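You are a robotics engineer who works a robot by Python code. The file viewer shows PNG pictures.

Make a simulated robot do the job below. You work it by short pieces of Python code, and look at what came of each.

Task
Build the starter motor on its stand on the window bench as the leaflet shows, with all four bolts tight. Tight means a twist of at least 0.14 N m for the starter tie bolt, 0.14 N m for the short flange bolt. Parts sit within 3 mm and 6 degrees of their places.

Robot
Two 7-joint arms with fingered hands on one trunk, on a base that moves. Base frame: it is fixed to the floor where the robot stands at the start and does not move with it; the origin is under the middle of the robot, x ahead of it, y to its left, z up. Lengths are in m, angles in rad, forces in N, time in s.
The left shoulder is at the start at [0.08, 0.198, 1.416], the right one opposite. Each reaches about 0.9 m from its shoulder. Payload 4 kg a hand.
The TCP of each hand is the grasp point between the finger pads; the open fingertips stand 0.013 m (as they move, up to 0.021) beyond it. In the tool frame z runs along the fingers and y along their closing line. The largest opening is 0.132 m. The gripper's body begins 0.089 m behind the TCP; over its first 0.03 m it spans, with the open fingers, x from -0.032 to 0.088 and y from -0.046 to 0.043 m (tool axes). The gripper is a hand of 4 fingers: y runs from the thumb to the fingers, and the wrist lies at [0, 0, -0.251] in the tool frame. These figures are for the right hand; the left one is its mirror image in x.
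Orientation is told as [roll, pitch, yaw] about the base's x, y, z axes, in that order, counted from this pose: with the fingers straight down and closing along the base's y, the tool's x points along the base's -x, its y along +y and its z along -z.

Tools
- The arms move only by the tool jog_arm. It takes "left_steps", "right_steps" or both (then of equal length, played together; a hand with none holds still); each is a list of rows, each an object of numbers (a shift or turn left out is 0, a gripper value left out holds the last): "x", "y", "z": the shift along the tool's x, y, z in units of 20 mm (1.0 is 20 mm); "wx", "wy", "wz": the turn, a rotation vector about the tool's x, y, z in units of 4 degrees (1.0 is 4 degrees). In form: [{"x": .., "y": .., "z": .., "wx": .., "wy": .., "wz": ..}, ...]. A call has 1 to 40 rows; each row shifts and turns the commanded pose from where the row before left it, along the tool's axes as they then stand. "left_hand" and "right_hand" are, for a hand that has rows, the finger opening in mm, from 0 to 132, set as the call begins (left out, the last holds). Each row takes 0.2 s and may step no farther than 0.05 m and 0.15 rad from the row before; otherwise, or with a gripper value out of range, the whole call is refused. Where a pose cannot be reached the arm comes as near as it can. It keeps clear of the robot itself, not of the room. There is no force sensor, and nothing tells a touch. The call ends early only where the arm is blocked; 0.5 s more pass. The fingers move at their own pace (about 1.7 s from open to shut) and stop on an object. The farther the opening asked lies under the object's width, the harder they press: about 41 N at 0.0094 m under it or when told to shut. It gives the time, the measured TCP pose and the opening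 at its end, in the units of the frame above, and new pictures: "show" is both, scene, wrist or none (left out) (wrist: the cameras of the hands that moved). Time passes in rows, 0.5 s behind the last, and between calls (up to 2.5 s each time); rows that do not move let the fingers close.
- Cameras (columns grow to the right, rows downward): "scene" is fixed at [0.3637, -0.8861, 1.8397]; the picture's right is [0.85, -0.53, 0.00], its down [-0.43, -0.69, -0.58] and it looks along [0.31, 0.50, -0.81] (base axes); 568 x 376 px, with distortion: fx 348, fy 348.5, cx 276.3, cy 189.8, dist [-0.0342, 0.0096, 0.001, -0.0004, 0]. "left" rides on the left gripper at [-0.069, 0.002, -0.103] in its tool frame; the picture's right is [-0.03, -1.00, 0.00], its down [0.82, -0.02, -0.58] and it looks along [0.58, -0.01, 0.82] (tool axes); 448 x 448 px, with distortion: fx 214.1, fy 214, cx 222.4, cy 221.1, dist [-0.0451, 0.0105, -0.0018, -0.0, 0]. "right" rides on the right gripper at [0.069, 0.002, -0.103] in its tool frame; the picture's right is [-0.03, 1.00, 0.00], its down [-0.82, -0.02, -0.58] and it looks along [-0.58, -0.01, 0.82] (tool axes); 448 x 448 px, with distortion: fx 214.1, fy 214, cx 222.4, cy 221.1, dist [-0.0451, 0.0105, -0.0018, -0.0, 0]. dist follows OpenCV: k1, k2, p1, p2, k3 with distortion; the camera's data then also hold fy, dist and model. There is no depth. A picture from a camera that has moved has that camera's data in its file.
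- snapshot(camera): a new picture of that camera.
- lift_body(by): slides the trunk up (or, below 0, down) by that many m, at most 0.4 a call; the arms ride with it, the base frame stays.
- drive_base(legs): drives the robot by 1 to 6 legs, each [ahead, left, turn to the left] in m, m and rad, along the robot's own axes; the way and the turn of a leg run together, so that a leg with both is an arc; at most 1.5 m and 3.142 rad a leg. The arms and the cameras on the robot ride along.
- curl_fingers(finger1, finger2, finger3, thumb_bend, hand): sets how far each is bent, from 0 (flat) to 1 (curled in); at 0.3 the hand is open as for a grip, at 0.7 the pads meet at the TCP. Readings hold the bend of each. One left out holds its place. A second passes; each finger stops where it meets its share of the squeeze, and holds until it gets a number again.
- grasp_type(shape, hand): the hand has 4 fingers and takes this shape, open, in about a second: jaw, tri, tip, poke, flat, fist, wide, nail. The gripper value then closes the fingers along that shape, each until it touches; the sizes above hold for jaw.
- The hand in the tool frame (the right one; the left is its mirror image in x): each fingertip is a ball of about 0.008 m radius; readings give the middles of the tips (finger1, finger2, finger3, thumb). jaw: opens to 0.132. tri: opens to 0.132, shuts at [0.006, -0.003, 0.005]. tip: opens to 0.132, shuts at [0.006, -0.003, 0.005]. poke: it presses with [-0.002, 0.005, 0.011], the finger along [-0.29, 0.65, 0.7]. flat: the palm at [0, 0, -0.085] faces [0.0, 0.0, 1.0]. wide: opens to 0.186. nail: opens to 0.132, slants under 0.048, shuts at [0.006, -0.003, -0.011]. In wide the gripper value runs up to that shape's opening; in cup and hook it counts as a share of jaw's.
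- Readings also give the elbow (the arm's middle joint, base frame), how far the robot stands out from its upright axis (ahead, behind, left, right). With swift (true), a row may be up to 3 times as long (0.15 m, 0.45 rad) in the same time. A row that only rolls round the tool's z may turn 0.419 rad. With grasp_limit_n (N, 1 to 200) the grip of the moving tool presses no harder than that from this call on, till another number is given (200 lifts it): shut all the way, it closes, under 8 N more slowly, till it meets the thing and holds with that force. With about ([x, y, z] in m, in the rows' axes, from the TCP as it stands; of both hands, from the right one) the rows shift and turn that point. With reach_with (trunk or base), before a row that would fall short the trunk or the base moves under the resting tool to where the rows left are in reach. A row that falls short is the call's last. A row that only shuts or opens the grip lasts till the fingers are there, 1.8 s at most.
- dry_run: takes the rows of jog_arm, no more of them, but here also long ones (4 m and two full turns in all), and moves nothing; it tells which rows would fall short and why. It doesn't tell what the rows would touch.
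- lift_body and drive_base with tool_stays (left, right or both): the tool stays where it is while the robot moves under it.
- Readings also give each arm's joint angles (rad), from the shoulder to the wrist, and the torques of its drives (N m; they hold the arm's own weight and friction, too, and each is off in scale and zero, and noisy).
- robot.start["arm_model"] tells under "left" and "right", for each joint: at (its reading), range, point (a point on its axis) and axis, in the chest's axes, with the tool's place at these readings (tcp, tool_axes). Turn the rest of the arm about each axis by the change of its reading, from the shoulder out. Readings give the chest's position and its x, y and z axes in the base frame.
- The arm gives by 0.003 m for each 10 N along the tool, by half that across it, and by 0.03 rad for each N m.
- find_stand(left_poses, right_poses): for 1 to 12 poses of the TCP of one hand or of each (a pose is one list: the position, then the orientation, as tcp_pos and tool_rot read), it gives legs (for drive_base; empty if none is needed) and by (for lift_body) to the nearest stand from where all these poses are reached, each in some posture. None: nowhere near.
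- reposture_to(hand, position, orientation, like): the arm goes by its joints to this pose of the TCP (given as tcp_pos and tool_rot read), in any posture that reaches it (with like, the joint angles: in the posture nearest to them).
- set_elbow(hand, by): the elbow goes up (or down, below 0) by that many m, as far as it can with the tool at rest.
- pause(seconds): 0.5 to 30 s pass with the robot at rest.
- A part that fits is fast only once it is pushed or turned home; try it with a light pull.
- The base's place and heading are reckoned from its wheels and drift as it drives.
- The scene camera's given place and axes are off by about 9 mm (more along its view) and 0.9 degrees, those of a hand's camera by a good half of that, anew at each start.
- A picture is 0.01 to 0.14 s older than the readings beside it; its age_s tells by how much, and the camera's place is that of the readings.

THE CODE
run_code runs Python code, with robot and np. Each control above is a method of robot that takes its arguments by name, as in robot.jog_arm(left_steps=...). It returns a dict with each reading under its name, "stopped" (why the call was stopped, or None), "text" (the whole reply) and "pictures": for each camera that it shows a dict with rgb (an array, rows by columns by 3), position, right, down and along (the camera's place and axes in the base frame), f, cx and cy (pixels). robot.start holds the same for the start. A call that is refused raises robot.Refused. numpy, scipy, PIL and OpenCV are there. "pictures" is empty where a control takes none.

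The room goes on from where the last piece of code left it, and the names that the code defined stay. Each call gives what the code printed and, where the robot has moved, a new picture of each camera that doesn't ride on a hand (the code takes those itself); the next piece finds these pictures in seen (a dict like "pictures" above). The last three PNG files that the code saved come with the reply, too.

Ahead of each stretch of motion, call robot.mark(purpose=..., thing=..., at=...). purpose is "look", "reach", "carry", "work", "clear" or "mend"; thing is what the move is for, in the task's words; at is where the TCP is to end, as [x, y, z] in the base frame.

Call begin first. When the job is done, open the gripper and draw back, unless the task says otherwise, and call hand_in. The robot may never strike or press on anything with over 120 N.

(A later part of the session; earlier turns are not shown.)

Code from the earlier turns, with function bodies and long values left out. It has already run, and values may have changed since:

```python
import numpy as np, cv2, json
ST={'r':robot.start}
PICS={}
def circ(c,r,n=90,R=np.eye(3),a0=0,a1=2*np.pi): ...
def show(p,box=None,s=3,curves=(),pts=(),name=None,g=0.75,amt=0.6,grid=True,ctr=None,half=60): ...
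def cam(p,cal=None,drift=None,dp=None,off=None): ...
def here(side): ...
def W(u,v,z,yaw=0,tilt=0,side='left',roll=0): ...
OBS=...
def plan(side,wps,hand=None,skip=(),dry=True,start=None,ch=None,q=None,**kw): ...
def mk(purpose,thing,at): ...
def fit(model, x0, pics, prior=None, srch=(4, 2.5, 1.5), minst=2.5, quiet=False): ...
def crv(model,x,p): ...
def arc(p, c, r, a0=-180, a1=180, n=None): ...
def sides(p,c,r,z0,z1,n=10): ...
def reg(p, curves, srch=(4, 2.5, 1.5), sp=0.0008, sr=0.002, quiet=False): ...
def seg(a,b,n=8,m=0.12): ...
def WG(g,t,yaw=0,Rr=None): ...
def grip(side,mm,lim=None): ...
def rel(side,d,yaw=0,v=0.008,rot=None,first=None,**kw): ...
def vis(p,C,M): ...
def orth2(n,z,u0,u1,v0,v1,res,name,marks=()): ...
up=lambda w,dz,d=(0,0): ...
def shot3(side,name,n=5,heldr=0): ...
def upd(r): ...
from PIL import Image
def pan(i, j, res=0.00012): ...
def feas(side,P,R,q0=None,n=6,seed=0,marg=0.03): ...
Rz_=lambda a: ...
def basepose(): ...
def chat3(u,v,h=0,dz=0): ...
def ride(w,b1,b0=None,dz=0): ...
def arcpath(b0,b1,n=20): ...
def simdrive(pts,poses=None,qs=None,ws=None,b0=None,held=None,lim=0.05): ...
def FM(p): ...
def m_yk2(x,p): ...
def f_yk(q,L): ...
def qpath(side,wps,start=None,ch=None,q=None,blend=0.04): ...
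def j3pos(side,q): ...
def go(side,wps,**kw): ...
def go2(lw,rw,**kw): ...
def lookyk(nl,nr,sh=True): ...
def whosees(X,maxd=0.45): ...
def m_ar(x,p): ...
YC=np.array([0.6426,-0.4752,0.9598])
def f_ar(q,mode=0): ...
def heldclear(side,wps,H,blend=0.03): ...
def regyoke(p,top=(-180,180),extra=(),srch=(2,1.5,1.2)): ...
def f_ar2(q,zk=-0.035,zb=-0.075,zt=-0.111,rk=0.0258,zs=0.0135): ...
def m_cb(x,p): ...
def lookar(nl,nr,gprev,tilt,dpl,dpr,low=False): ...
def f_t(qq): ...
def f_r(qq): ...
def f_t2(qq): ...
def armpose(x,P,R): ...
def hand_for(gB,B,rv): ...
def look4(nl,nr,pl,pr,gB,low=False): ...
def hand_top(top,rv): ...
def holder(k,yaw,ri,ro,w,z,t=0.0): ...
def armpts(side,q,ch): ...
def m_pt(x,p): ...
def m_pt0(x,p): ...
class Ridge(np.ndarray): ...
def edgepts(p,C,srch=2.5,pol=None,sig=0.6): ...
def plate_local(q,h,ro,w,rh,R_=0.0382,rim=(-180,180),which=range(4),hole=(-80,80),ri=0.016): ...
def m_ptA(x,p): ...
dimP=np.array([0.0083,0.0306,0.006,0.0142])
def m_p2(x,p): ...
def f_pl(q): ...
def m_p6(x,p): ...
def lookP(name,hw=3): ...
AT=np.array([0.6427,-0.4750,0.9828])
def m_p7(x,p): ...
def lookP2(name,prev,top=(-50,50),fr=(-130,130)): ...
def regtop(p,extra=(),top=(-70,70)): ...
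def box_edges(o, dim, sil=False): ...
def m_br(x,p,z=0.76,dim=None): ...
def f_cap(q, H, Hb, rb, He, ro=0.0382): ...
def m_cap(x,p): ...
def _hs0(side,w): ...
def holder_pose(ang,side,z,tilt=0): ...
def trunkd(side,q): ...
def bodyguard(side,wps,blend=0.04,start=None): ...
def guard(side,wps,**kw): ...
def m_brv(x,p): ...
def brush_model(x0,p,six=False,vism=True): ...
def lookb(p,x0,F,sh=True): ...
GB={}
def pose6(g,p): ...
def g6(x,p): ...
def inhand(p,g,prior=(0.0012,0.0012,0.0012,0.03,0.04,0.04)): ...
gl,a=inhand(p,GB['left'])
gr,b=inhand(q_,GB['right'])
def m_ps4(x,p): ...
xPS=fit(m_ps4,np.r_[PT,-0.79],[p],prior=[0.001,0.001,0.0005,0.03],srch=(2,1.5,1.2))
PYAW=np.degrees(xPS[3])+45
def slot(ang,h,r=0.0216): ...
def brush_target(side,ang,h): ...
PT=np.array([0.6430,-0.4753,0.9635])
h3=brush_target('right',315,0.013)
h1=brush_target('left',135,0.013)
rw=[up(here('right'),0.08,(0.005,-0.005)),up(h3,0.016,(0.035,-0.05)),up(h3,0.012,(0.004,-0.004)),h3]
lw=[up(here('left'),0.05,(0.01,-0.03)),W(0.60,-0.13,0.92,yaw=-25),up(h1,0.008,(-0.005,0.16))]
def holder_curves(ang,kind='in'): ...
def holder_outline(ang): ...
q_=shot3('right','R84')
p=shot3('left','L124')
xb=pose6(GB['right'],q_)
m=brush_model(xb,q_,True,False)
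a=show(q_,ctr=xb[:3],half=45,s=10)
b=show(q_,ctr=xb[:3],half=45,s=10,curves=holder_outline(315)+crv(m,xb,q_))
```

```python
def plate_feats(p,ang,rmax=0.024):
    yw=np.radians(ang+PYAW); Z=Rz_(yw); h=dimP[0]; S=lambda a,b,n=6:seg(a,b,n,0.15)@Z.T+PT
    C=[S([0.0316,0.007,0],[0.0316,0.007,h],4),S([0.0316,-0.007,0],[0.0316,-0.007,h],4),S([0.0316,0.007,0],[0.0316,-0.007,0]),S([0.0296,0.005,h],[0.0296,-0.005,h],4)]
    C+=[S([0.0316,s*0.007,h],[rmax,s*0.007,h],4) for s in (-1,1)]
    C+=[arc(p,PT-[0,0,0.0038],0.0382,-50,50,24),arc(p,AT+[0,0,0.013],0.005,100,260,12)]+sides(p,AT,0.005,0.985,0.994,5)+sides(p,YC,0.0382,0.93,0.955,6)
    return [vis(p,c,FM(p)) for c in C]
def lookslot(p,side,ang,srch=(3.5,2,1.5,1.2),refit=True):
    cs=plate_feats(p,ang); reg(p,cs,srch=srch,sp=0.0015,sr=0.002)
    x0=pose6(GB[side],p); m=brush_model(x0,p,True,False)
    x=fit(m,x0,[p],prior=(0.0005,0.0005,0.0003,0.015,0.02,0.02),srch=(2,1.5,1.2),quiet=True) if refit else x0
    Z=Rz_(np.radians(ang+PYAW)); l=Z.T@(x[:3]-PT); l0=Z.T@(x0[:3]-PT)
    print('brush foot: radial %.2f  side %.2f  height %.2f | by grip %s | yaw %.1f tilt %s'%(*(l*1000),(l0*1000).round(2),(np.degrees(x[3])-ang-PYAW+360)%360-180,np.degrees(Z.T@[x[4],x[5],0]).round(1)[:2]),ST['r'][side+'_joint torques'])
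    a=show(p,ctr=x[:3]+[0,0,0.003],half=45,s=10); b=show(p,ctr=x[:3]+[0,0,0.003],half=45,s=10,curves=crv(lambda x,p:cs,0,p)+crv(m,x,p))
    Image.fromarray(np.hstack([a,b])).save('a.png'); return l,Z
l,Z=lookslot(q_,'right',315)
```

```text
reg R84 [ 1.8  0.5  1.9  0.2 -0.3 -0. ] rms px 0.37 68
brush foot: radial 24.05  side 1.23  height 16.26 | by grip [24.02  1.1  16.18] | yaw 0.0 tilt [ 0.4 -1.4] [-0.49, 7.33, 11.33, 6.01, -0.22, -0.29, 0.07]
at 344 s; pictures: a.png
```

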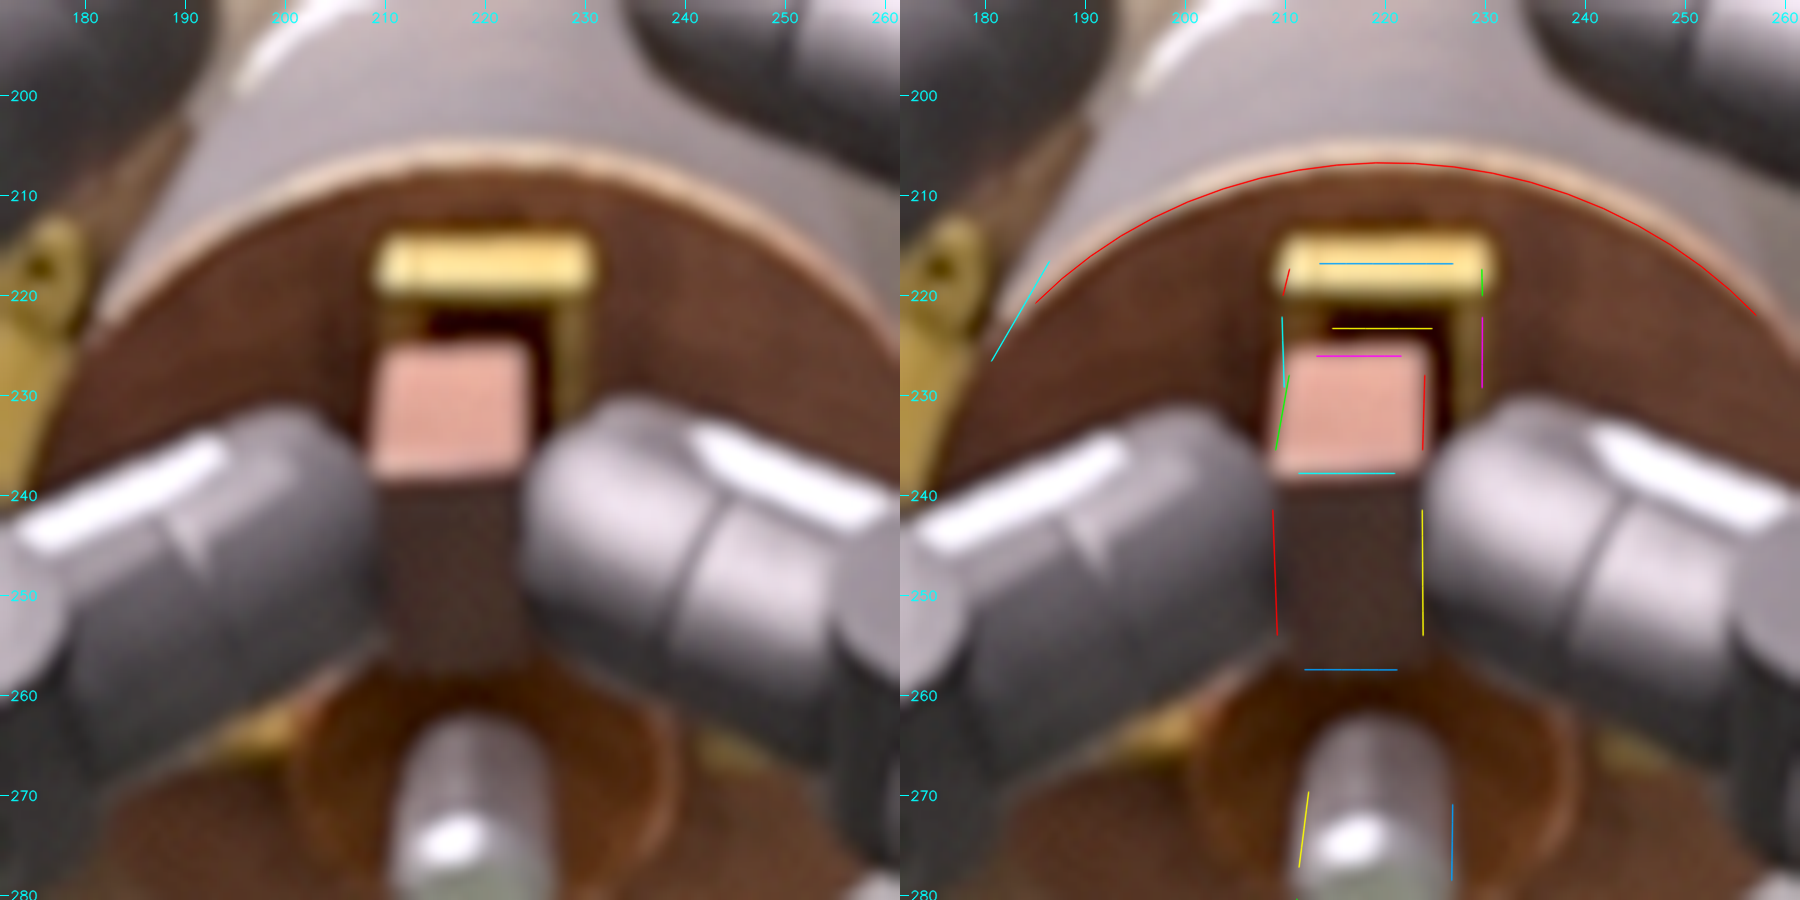

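```python
def plate_feats(p,ang,rmax=0.024):
    yw=np.radians(ang+PYAW); Z=Rz_(yw); h=dimP[0]; S=lambda a,b,n=6:seg(a,b,n,0.15)@Z.T+PT
    C=[S([0.0316,0.007,0],[0.0316,0.007,h],4),S([0.0316,-0.007,0],[0.0316,-0.007,h],4),S([0.0316,0.007,0],[0.0316,-0.007,0]),S([0.0296,0.005,h],[0.0296,-0.005,h],4)]
    C+=[S([0.0316,s*0.007,h],[rmax,s*0.007,h],4) for s in (-1,1)]
    C+=[arc(p,PT,0.0378,-55,55,24),arc(p,AT+[0,0,0.013],0.005,100,260,12)]+sides(p,AT,0.005,0.985,0.994,5)
    return [vis(p,c,FM(p)) for c in C]
def lookslot(p,side,ang,srch=(3,2,1.5,1.2),refit=True):
    cs=plate_feats(p,ang); reg(p,cs,srch=srch,sp=np.array([0.002,0.002,0.0004]),sr=0.001)
    x0=pose6(GB[side],p); m=brush_model(x0,p,True,False)
    x=fit(m,x0,[p],prior=(0.0005,0.0005,0.0003,0.015,0.02,0.02),srch=(2,1.5,1.2),quiet=True) if refit else x0
    Z=Rz_(np.radians(ang+PYAW)); l=Z.T@(x[:3]-PT); l0=Z.T@(x0[:3]-PT)
    print('brush foot: radial %.2f  side %.2f  height %.2f | by grip %s | yaw %.1f tilt %s'%(*(l*1000),(l0*1000).round(2),(np.degrees(x[3])-ang-PYAW+360)%360-180,np.degrees(Z.T@[x[4],x[5],0]).round(1)[:2]),ST['r'][side+'_joint torques'])
    a=show(p,ctr=x[:3]+[0,0,0.003],half=45,s=10); b=show(p,ctr=x[:3]+[0,0,0.003],half=45,s=10,curves=crv(lambda x,p:cs,0,p)+crv(m,x,p))
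    Image.fromarray(np.hstack([a,b])).save('a.png'); return l,Z
q_['dp']=np.zeros(6)
l,Z=lookslot(q_,'right',315)
```

```text
reg R84 [ 0.5  1.8  0.   0.  -0.   0. ] rms px 0.31 68
brush foot: radial 22.18  side 1.39  height 14.43 | by grip [22.14  1.26 14.35] | yaw 0.0 tilt [ 0.4 -1.4] [-0.49, 7.33, 11.33, 6.01, -0.22, -0.29, 0.07]
at 344 s; pictures: a.png
```

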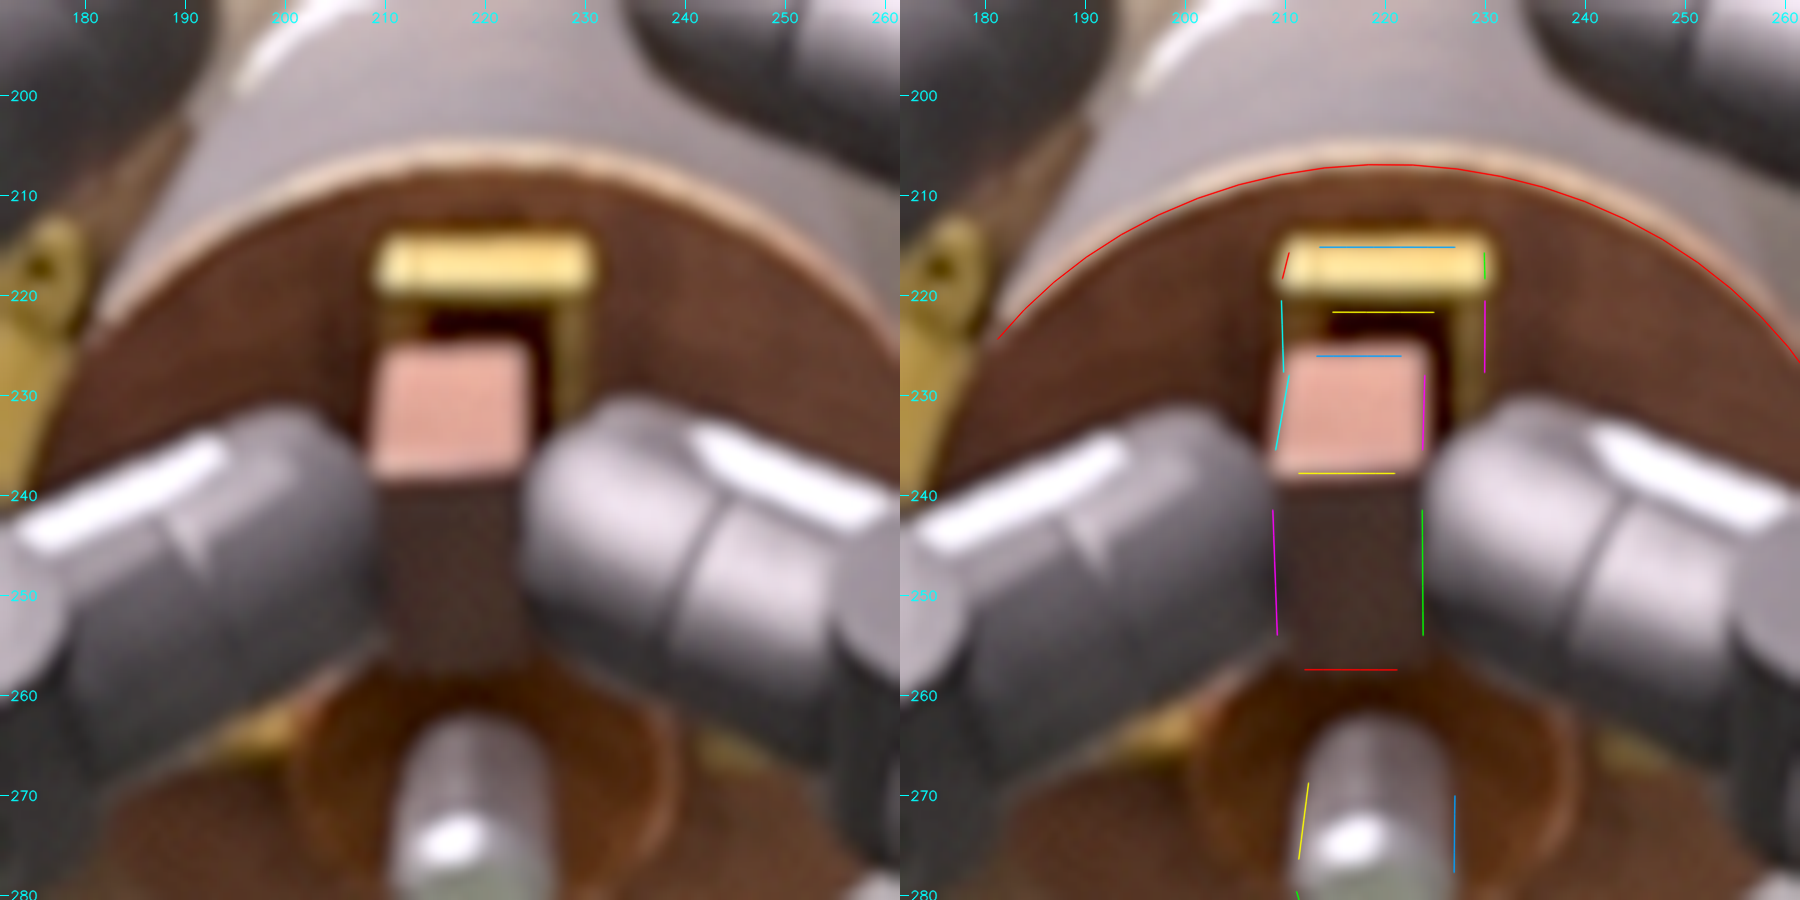

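```python
import inspect
Z=Rz_(np.radians(315+PYAW))
mk('carry','carbon brush',here('right')[0]+Z@np.array([-0.0006,-0.0013,-0.013]))
r=rel('right', Z@np.array([-0.0005,-0.0011,-0.004]))
print(here('right')[0])
```

```text
right 3 rows; at [ 0.6692 -0.5027  0.995 ] err mm [-1.2 -1.  -0.3] deg [ 0.05  0.13 -0.01] grip 0.0214 q [-0.417, -0.607, 1.33, 1.112, 2.176, 2.114, -1.164] t 345.1
[ 0.6692 -0.5027  0.995 ]
at 345 s; pictures: scene
```

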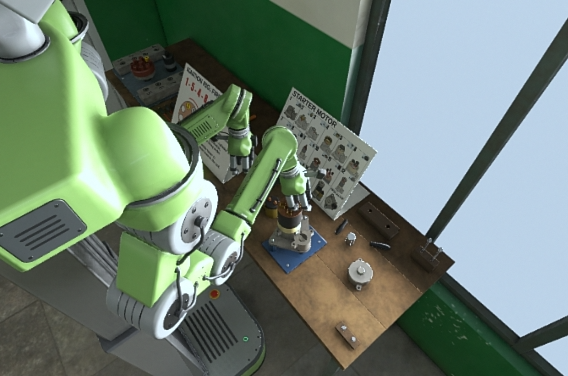

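```python
p=shot3('right','R85'); l,Z=lookslot(p,'right',315)
```

```text
reg R85 [ 0.1  1.3  0.2  0.  -0.   0. ] rms px 0.3 65
brush foot: radial 20.80  side -0.05  height 10.35 | by grip [20.74 -0.34 10.28] | yaw 0.1 tilt [ 0.7 -1.3] [-0.54, 7.05, 11.37, 6.38, -0.28, -0.28, 0.08]
at 345 s; pictures: a.png
```

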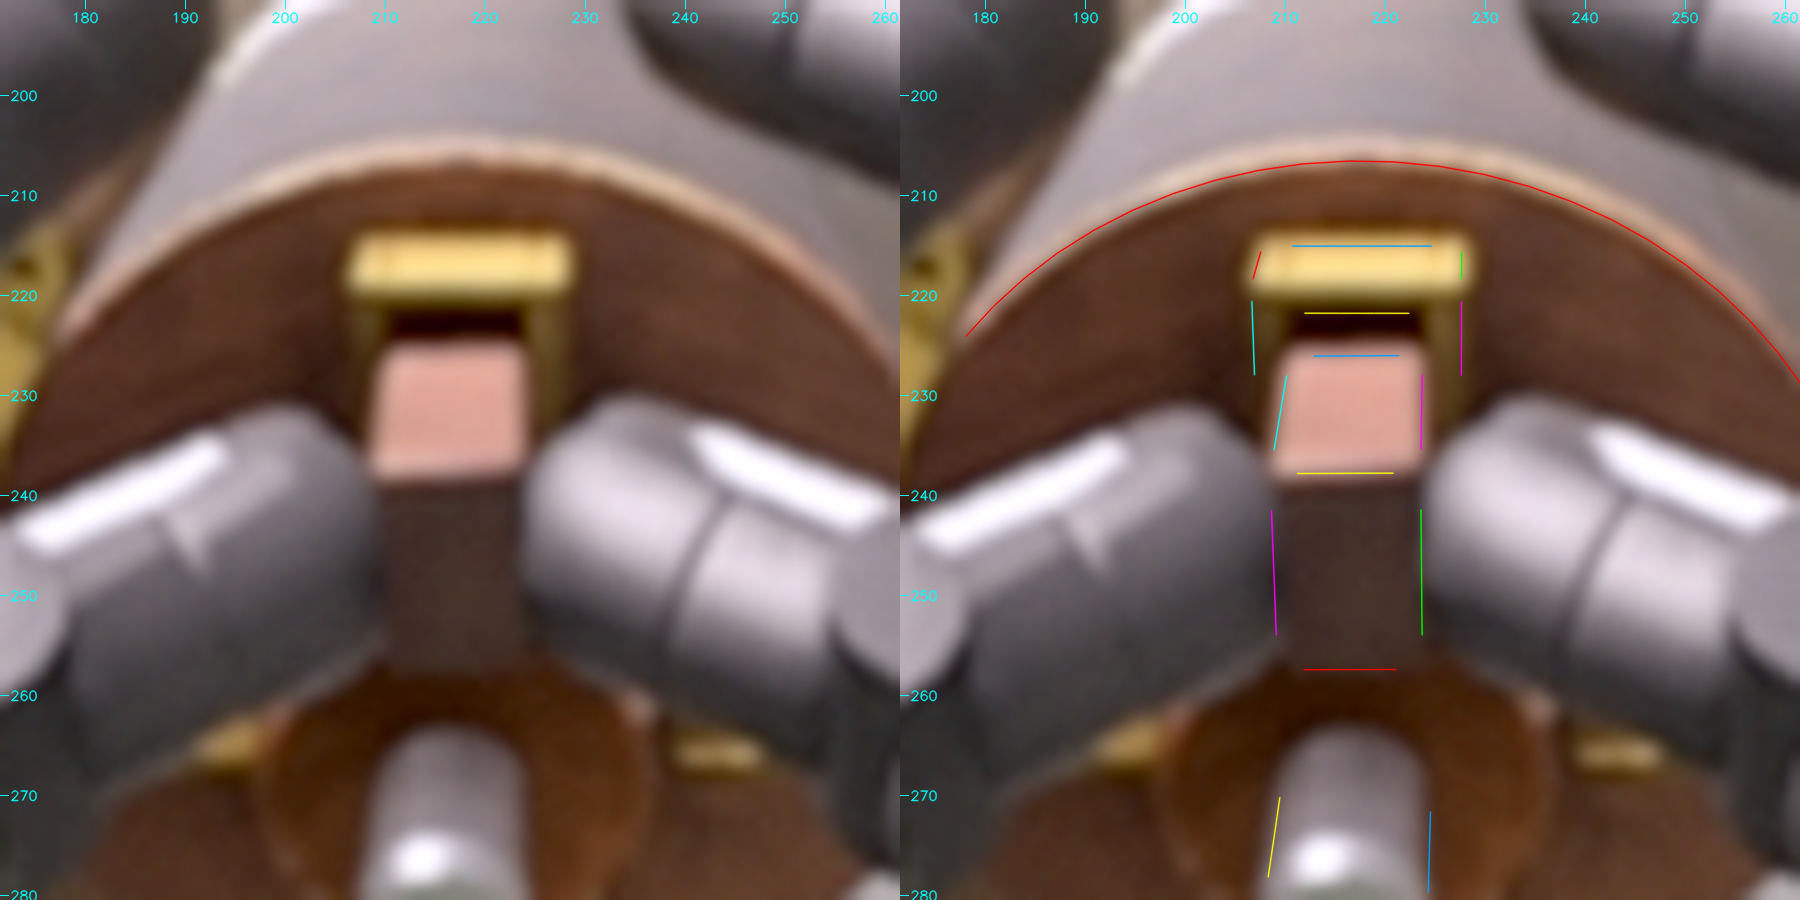

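```python
r=rel('right', np.array([0,0,-0.0085]),v=0.004)
```

```text
right 5 rows; at [ 0.6696 -0.5029  0.9864] err mm [ 0.2 -1.4 -0.2] deg [-0.02  0.05  0.08] grip 0.0214 q [-0.419, -0.595, 1.304, 1.108, 2.192, 2.087, -1.145] t 346.4
at 346 s; pictures: scene
```

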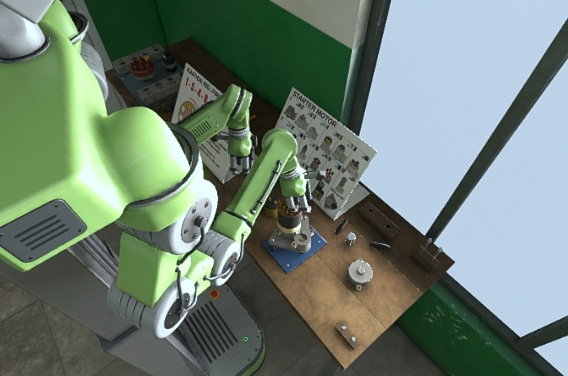

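```python
p=shot3('right','R86'); l,Z=lookslot(p,'right',315)
```

```text
reg R86 [ 0.1  2.1  0.1  0.  -0.  -0. ] rms px 0.31 67
brush foot: radial 20.30  side 0.61  height 1.73 | by grip [20.65  0.43  1.66] | yaw 0.1 tilt [ 0.5 -0.2] [-0.85, 7.0, 11.38, 6.34, -0.24, -0.34, 0.08]
at 346 s; pictures: a.png
```

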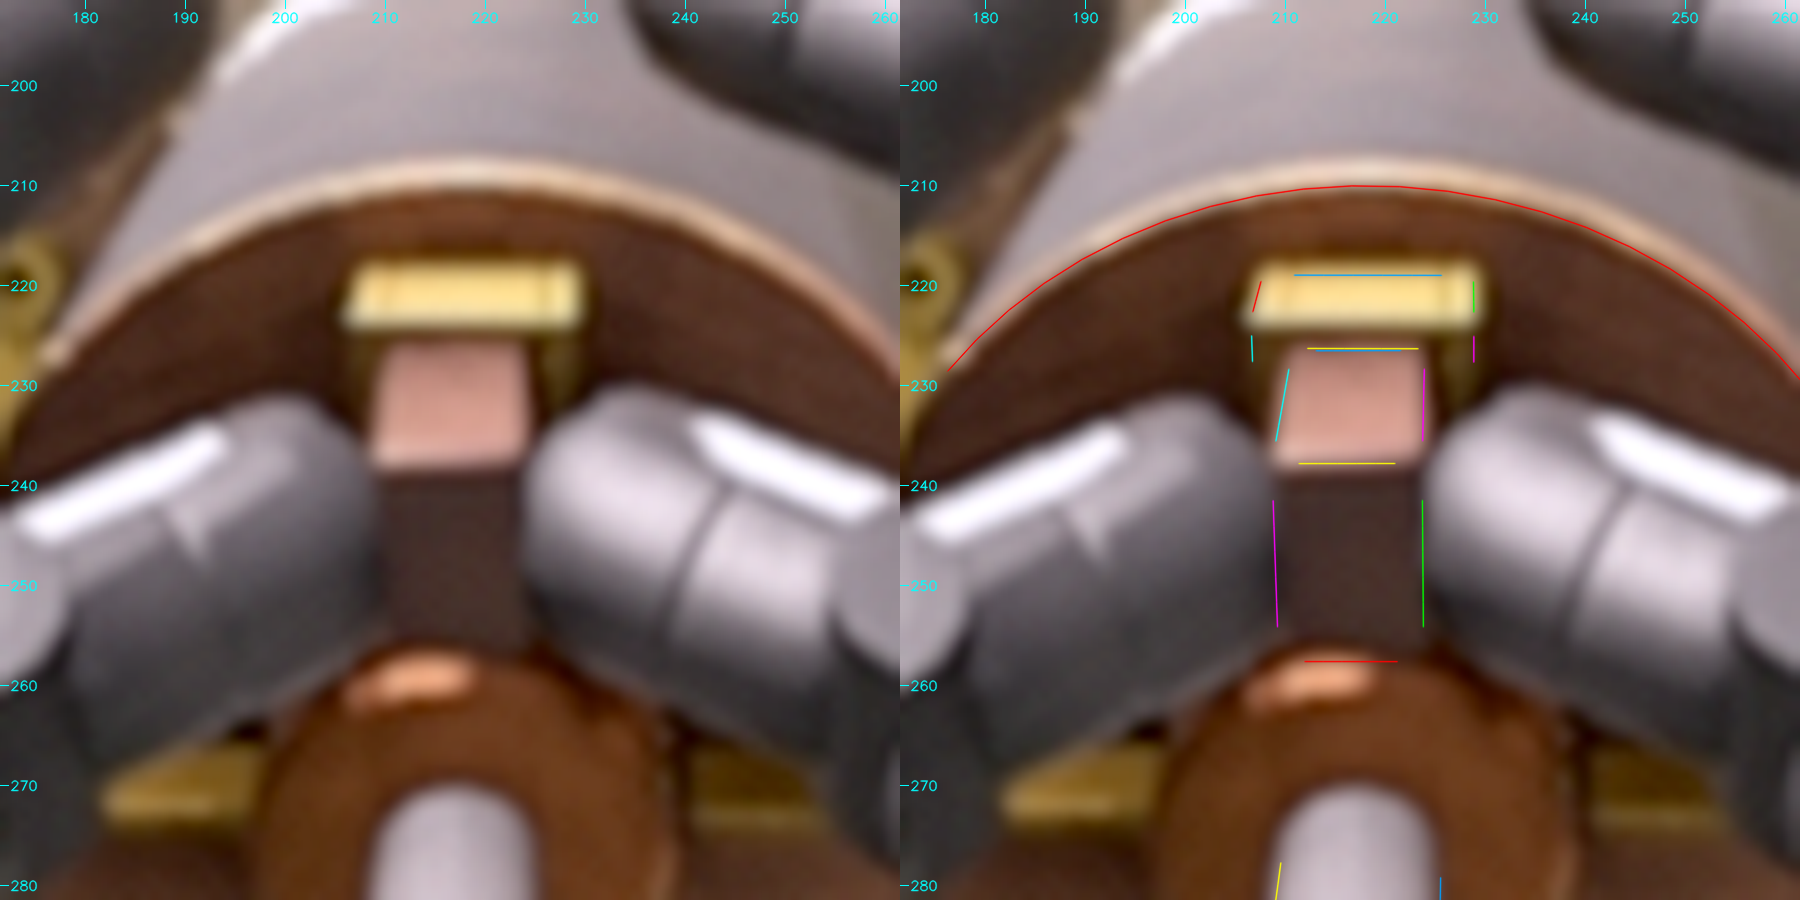

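```python
mk('clear','carbon brush',here('right')[0])
r=grip('right',24)
```

```text
right tips [[0.0183, 0.0204, 0.0038], [-0.0185, 0.0176, 0.0038], [-0.0188, -0.0174, 0.0036], [0.0182, -0.0192, 0.0047]] bend [0.63, 0.65, 0.65, 0.63] grip 0.023 t 347.5
at 348 s; pictures: scene
```

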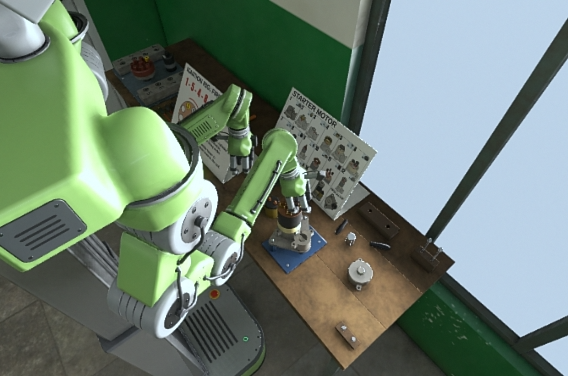

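```python
p=shot3('right','R87'); l,Z=lookslot(p,'right',315)
am=robot.start['arm_model']
for s in ['left','right']:
    print(s,[ (np.round(j['range'],2).tolist()) for j in am[s]['joints']] if 'joints' in am[s] else am[s])
print(ST['r']['text'][:1500])
```

```text
reg R87 [-0.   2.   0.1  0.   0.  -0. ] rms px 0.31 65
brush foot: radial 20.69  side 0.54  height 1.99 | by grip [20.7   0.5   1.97] | yaw 0.3 tilt [0.5 0.4] [-0.35, 6.79, 11.13, 6.2, -0.31, -0.24, 0.06]
left {'at': [-0.50754, -1.07163, 1.65998, 1.47533, 1.84708, 2.8599, -2.35811], 'range': [[-1.8675, 1.8675], [-1.15192, 2.16421], [-0.45379, 1.65806], [0.03491, 2.56563], [-2.86234, 2.86234], [-2.86234, 2.86234], [-3.00197, 3.00197]], 'point': [[0.0791, 0.1977, 0.1002], [0.0792, 0.1977, 0.0002], [-0.0496, 0.2694, -0.0803], [0.0581, 0.2095, -0.2], [0.1481, 0.1594, -0.1854], [0.3078, 0.0706, -0.0872], [0.3081, 0.0704, -0.1572]], 'axis': [[-0.0006, 0.0001, 1.0], [-0.4861, -0.8739, -0.0002], [-0.4861, -0.8739, -0.0002], [-0.4861, -0.8739, -0.0002], [-0.7696, 0.4281, -0.4737], [-0.6151, 0.6122, 0.4968], [-0.0036, 0.0019, 1.0]], 'slides': [False, False, False, False, False, False, False], 'tcp': [0.3087, 0.0701, -0.3385], 'tool_axes': [[-1.0, 0.0003, -0.0036], [0.0003, 1.0, -0.0019], [0.0036, -0.0019, -1.0]]}
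right {'at': [-0.01082, -0.95208, 1.35891, 1.59331, 2.02319, 2.66477, 0.46304], 'range': [[-1.8675, 1.8675], [-1.15192, 2.16421], [-0.45379, 1.65806], [0.03491, 2.56563], [-2.86234, 2.86234], [-2.86234, 2.86234], [-3.00197, 3.00197]], 'point': [[0.0791, -0.1973, 0.1003], [0.0792, -0.1973, 0.0002], [-0.0576, -0.1988, -0.0973], [0.042, -0.1978, -0.2372], [0.1458, -0.1966, -0.2292], [0.3344, -0.1946, -0.1428], [0.3344, -0.1946, -0.2128]], 'axis': [[0.0006, -0.0001, -1.0], [0.0109, -0.9999, 0.0001], [0.0109, -0.9999, 0.0001], [0.0109, -0.9999, 0.0001], [0.9089, 0.01, 0.4168], [0.7751, 0.3868, -0.4996], [0.0008, -0.0001, -1.0]], 'slides': [False, False, False, False, False, False, False], 'tcp': [0.3346, -0.1946, -0.3941], 'tool_axes': [[-1.0, -0.0001, -0.0008], [-0.0001, 1.0, -0.0001], [0.0008, -0.0001, -1.0]]}
t: 347.5
left_tcp_pos: [0.6329, -0.2168, 1.0005]
left_tool_rot: [0.022, -0.004, 2.446]
left_grip_width: 0.0231
left_shape: fingers
left_bend: [0.64, 0.69, 0.7, 0.64]
left_fingertips: [[-0.0183, 0.0188, 0.0045], [0.0176, 0.0113, 0.0026], [0.0178, -0.0108, 0.0038], [-0.0187, -0.0191, 0.006]]
left_joint angles: [-0.25, -0.569, 1.107, 1.44, 2.056, 2.648, -0.079]
left_joint torques: [-0.07, 6.74, 11.63, 4.24, -0.04, -0.07, 0.06]
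left_elbow: [0.3438, -0.1753, 1.1648]
right_tcp_pos: [0.7179, -0.4217, 0.9875]
right_tool_rot: [-0.021, 0.265, 2.484]
right_grip_width: 0.023
right_shape: jaw
right_bend: [0.63, 0.65, 0.65, 0.63]
right_fingertips: [[0.0183, 0.0204, 0.0038], [-0.0185, 0.0176, 0.0038], [-0.0188, -0.0174, 0.0036], [0.0182, -0.0192, 0.0047]]
right_joint angles: [-0.419, -0.595, 1.304, 1.11, 2.192, 2.087, -1.145]
right_joint torques: [-0.35, 6.79, 11.13, 6.2, -0.31, -0.24, 0.06]
right_elbow: [0.3954, -0.54, 1.19]
right joints allow a turn about the tool's z of: [4.538, -1.92]
trunk travel left (down, up): [-0.842, -0.003]
robot x, y, heading: [0.2586, -0.3723, 0.111]
stands out: [0.504, 0.275, 0.286, 0.31]
chest position: [0.261, -0.3731, 1.4324]
chest axes: [[0.9944, 0.106, -0.0013], [-0.106, 0.9944, -0.0001], [0.0013, 0.0002, 1.0]]
at 348 s; pictures: a.png
```

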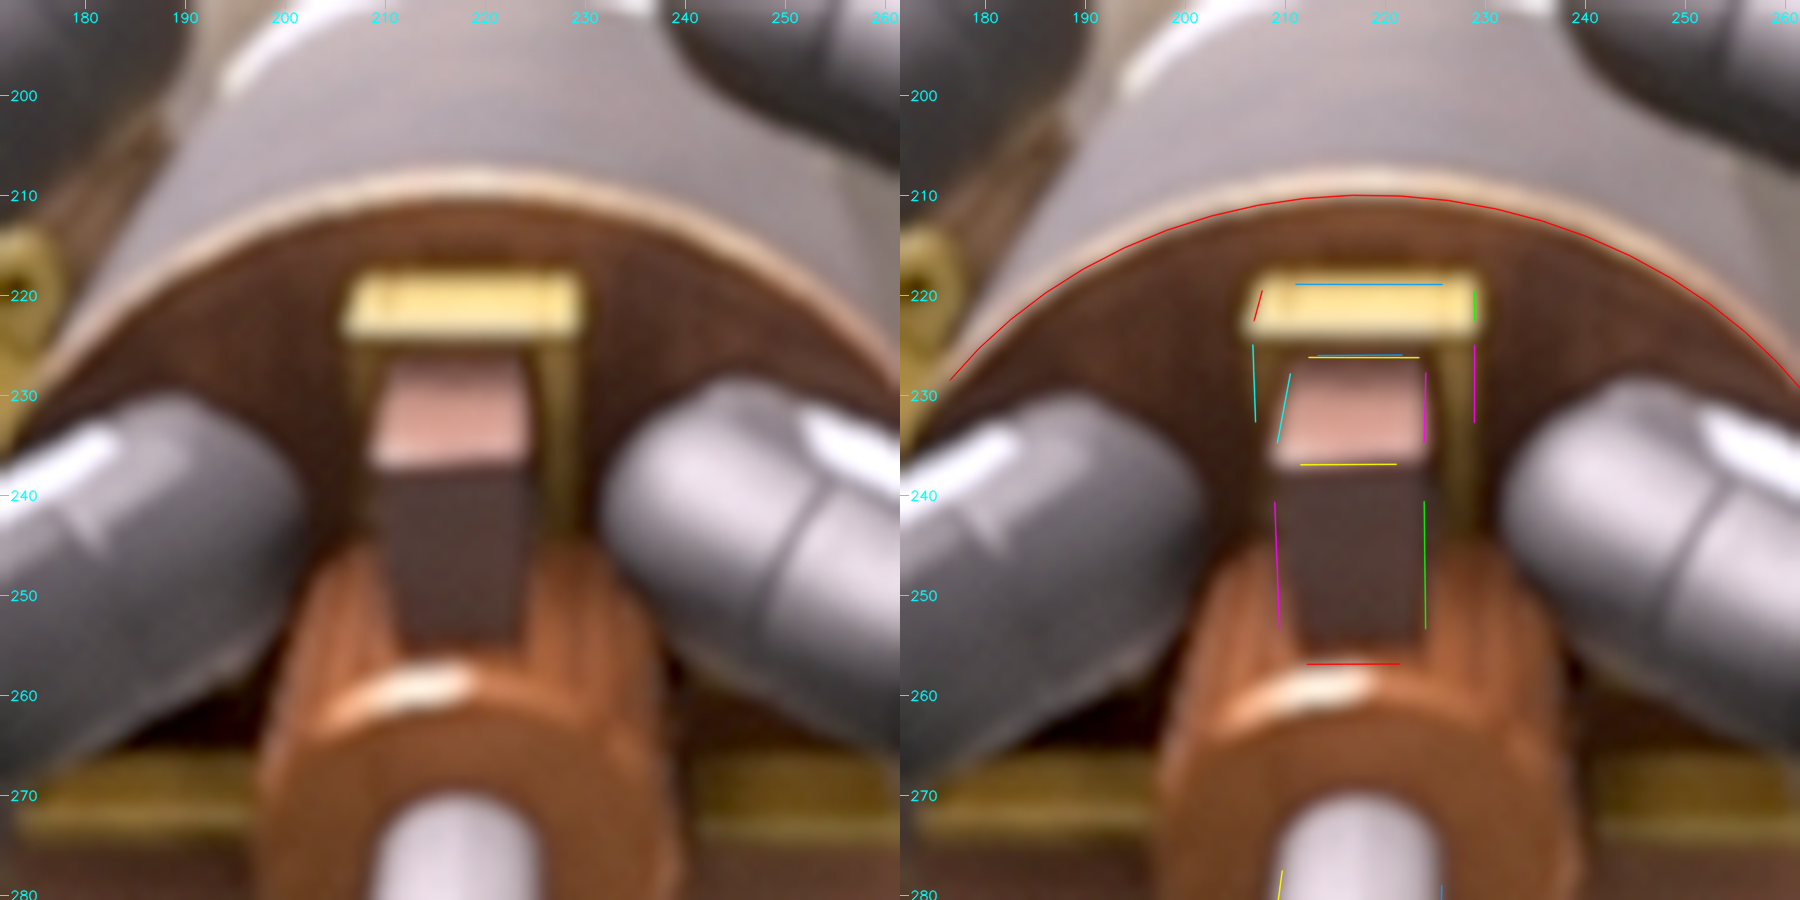

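```python
def topil(x):
    return x if isinstance(x,np.ndarray) else np.array(x)
ims=[topil(pan(1,4)),topil(pan(1,5)),topil(pan(2,0))]
Image.fromarray(np.hstack(ims).astype(np.uint8)).save('a.png')
ims=[topil(pan(2,1)),topil(pan(2,2)),topil(pan(2,3))]
Image.fromarray(np.hstack(ims).astype(np.uint8)).save('b.png')
```

```text
at 348 s; pictures: a.png, b.png
```

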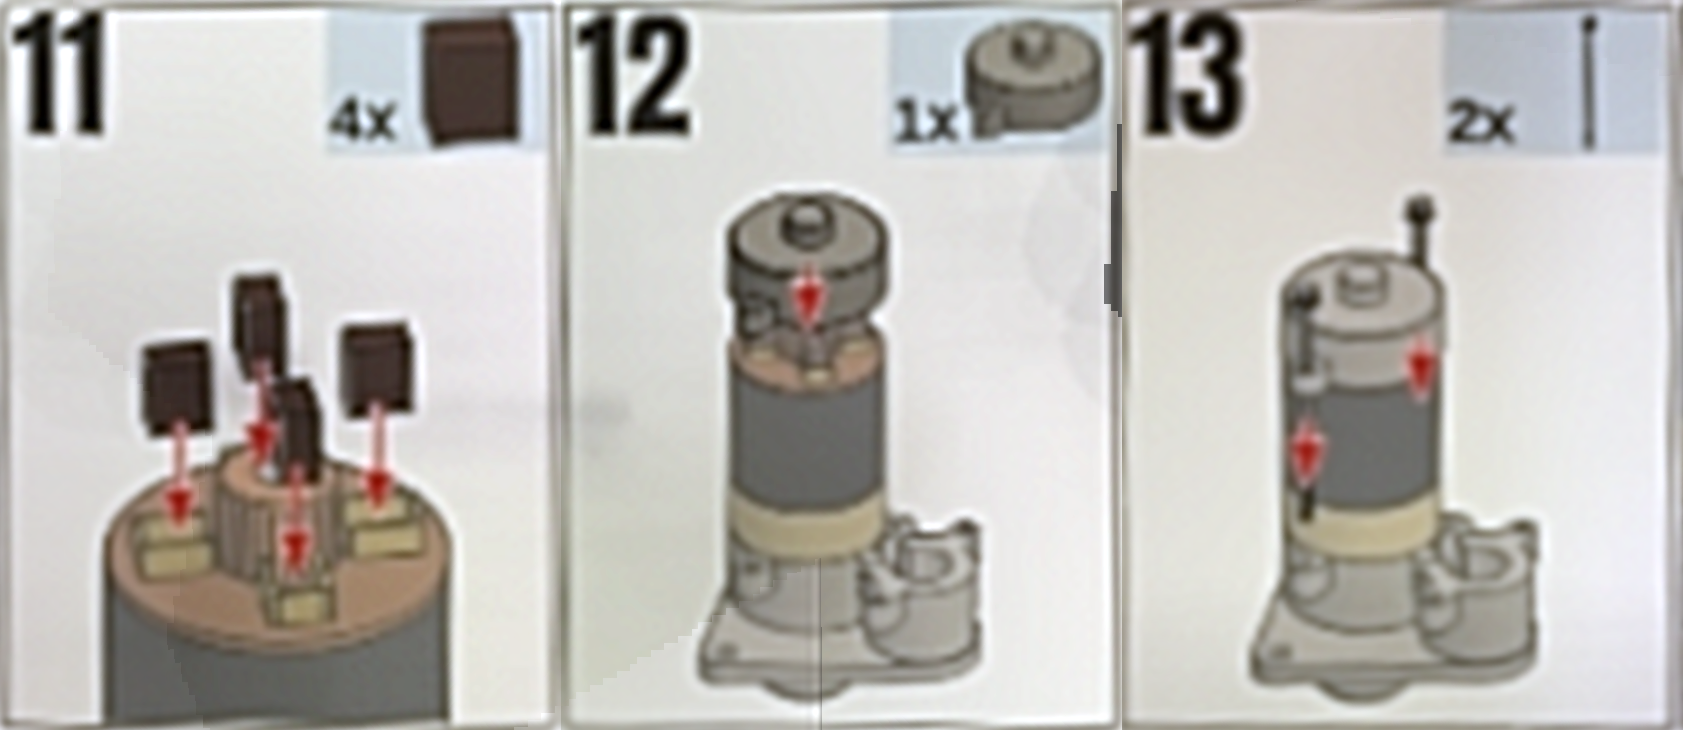

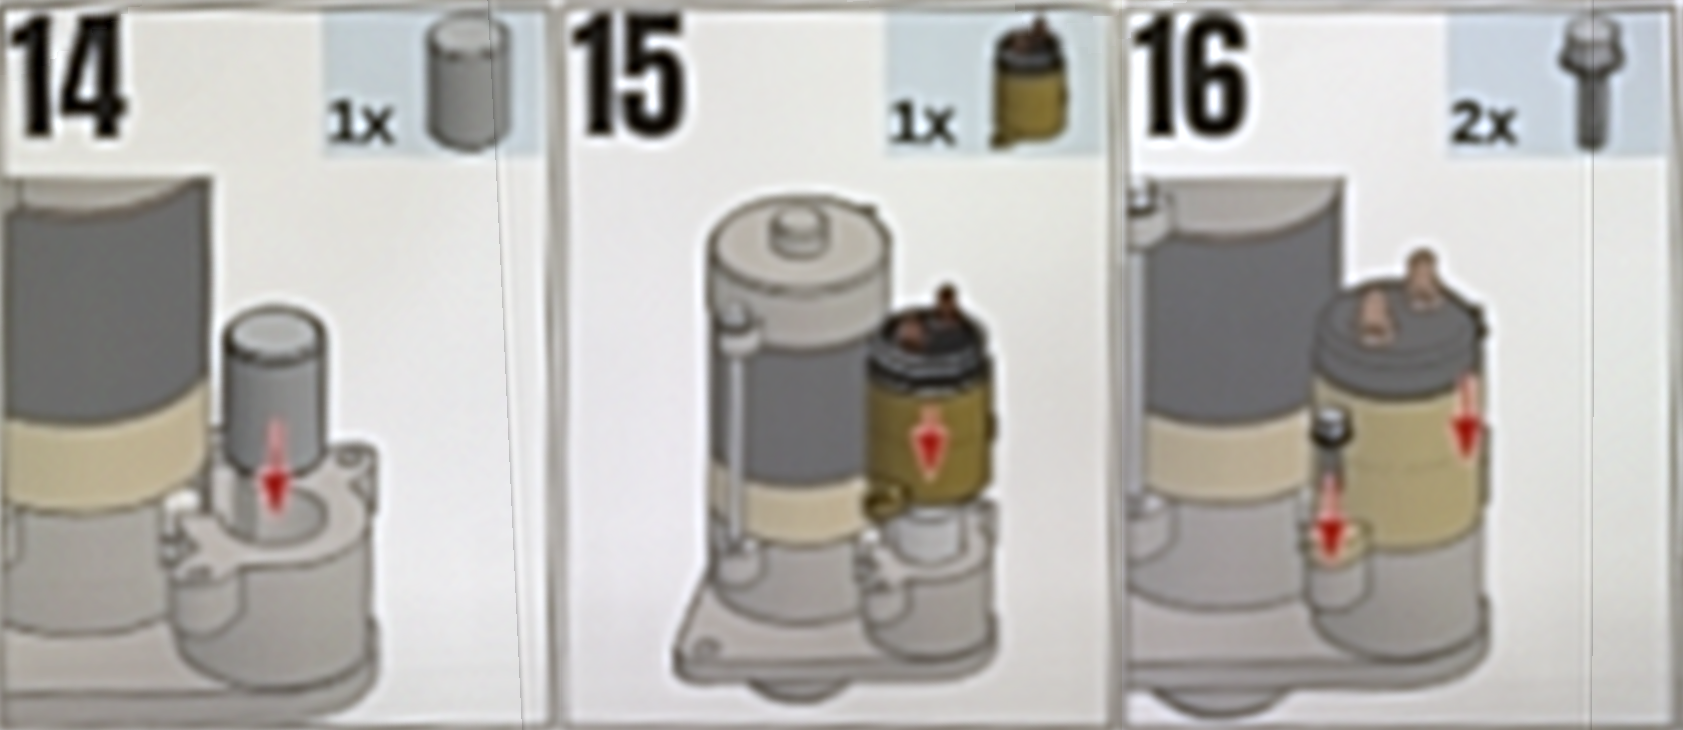

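```python
ims=[topil(pan(2,4,0.0002)),topil(pan(2,5,0.0002))]
Image.fromarray(np.hstack(ims).astype(np.uint8)).save('a.png')
print(whosees(np.array([0.857,0.2,0.77]),0.7))
print(whosees(np.array([0.955,0.288,0.77]),0.7))
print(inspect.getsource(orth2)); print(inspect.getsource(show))
print(OBS)
```

```text
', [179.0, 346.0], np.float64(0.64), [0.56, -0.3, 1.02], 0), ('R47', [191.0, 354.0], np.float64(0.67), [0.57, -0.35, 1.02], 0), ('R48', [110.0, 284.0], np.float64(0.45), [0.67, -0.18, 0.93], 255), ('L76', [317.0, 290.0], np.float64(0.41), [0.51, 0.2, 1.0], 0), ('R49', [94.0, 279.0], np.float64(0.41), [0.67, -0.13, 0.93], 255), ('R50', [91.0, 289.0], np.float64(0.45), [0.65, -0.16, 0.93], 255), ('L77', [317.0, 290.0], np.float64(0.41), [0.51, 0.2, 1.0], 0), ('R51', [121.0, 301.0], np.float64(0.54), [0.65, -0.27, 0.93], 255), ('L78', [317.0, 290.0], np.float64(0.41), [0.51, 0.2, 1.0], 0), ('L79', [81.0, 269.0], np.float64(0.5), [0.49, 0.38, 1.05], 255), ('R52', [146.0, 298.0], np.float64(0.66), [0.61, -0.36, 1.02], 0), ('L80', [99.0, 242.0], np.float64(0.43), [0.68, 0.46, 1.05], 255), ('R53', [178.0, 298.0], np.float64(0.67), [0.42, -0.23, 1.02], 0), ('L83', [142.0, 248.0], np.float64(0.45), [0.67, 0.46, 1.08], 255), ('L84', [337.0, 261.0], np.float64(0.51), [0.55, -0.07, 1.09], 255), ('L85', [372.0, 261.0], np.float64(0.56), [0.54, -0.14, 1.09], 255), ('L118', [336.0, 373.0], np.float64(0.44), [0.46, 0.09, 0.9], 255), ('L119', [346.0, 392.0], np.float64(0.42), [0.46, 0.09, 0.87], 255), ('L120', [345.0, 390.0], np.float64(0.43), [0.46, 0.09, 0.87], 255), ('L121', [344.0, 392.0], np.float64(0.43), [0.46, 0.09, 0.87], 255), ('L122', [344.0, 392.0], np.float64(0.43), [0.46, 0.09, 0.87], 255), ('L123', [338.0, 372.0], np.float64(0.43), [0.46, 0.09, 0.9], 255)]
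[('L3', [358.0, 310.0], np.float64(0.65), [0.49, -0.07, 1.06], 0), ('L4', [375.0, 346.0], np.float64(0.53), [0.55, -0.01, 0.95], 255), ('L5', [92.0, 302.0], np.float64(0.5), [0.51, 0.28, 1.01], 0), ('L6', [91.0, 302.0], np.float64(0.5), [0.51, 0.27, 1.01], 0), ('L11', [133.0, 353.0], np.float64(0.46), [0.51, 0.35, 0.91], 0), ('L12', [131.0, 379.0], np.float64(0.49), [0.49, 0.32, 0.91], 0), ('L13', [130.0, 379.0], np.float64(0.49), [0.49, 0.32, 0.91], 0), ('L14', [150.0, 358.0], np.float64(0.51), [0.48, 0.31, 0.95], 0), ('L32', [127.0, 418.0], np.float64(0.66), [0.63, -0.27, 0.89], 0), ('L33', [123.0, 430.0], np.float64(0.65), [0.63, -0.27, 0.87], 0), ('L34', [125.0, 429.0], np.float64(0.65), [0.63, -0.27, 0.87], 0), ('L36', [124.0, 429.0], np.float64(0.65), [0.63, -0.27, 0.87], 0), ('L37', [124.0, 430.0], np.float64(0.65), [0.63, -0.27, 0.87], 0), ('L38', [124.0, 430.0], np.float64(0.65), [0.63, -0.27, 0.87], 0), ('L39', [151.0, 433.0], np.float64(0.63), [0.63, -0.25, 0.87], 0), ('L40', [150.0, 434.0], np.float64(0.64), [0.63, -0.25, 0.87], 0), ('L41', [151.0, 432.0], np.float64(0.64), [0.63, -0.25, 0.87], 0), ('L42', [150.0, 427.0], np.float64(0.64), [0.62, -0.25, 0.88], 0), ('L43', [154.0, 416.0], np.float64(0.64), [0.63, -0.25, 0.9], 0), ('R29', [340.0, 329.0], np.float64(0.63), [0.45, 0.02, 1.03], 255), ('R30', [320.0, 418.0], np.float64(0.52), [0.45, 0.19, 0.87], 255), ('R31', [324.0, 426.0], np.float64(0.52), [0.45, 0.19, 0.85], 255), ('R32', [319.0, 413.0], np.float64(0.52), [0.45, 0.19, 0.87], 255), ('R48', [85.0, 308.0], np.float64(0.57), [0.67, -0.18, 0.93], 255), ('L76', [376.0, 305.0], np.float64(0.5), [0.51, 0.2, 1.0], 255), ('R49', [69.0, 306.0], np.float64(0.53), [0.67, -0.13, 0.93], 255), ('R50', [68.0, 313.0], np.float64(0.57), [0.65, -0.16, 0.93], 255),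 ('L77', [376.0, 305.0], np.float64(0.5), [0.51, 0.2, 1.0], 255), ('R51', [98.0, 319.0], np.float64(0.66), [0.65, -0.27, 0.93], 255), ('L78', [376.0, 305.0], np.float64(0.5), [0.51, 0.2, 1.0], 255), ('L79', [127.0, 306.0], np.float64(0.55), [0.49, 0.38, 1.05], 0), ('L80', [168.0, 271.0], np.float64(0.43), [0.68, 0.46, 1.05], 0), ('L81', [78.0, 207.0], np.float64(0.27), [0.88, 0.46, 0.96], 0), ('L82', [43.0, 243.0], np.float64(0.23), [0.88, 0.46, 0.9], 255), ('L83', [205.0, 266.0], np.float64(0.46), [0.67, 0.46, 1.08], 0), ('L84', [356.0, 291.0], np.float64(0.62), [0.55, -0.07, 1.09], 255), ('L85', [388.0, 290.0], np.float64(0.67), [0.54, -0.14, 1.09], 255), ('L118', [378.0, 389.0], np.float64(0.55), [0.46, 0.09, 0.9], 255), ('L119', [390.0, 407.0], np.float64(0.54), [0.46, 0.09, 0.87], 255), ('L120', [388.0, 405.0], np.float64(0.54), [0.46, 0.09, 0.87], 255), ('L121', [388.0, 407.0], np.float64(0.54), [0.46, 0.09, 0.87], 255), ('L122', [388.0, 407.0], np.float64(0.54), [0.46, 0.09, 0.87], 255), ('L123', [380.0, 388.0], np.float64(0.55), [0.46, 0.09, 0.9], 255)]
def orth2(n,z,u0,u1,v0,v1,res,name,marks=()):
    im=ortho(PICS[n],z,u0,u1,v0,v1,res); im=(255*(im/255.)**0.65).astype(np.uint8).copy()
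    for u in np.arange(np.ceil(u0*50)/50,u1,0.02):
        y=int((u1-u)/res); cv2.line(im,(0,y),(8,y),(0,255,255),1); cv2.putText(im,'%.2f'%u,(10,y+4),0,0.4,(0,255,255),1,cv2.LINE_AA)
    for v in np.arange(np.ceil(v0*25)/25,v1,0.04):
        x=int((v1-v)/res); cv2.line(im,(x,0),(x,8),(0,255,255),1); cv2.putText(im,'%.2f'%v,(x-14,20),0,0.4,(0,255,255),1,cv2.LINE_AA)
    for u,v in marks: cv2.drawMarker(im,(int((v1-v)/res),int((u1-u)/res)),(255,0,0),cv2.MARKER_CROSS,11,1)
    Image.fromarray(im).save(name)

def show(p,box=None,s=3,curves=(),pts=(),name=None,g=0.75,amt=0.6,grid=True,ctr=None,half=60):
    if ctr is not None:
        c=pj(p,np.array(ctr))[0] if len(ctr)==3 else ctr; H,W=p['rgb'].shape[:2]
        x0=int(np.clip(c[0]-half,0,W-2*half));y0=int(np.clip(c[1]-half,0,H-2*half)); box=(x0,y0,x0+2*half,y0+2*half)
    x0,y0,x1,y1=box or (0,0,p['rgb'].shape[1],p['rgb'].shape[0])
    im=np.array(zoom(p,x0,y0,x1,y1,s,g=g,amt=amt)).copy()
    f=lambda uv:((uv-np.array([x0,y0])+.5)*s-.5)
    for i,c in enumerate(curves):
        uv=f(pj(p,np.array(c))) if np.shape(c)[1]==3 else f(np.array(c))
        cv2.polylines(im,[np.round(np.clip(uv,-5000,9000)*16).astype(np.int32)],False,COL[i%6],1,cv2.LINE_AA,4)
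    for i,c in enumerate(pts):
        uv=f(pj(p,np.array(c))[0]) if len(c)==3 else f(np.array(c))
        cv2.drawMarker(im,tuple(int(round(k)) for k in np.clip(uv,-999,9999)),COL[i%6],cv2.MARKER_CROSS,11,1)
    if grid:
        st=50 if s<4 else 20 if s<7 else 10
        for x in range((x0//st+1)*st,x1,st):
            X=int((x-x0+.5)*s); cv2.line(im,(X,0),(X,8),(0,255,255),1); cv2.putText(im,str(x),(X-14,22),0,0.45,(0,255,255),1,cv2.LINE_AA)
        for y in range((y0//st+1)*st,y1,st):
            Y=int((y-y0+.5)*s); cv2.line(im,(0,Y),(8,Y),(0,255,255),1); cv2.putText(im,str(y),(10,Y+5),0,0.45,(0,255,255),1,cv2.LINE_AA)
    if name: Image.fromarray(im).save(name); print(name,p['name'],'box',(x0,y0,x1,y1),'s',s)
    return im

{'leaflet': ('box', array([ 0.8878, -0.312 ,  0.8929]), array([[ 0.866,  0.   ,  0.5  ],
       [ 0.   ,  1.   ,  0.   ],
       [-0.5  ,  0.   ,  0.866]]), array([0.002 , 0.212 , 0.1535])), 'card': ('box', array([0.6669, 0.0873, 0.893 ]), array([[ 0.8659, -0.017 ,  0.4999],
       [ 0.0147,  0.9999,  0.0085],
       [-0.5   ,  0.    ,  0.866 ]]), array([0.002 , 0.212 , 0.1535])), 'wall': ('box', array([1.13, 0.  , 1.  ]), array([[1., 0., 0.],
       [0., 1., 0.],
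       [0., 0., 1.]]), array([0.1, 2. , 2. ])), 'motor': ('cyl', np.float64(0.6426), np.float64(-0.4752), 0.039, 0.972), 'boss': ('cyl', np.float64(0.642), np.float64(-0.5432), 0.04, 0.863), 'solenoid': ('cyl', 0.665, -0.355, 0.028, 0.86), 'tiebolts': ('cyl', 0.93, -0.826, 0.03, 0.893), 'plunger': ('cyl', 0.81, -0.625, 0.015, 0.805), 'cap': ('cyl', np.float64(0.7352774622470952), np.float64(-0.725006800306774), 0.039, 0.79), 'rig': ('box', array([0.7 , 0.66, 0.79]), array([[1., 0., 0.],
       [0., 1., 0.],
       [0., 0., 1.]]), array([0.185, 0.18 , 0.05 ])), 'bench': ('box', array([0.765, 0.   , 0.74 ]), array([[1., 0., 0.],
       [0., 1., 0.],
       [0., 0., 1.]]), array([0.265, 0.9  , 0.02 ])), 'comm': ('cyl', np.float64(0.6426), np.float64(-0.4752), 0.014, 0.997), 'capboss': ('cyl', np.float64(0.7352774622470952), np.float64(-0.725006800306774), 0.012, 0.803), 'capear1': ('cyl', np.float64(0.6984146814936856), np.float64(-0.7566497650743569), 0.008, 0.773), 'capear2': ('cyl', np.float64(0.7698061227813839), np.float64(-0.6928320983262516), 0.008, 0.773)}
at 348 s; pictures: a.png
```

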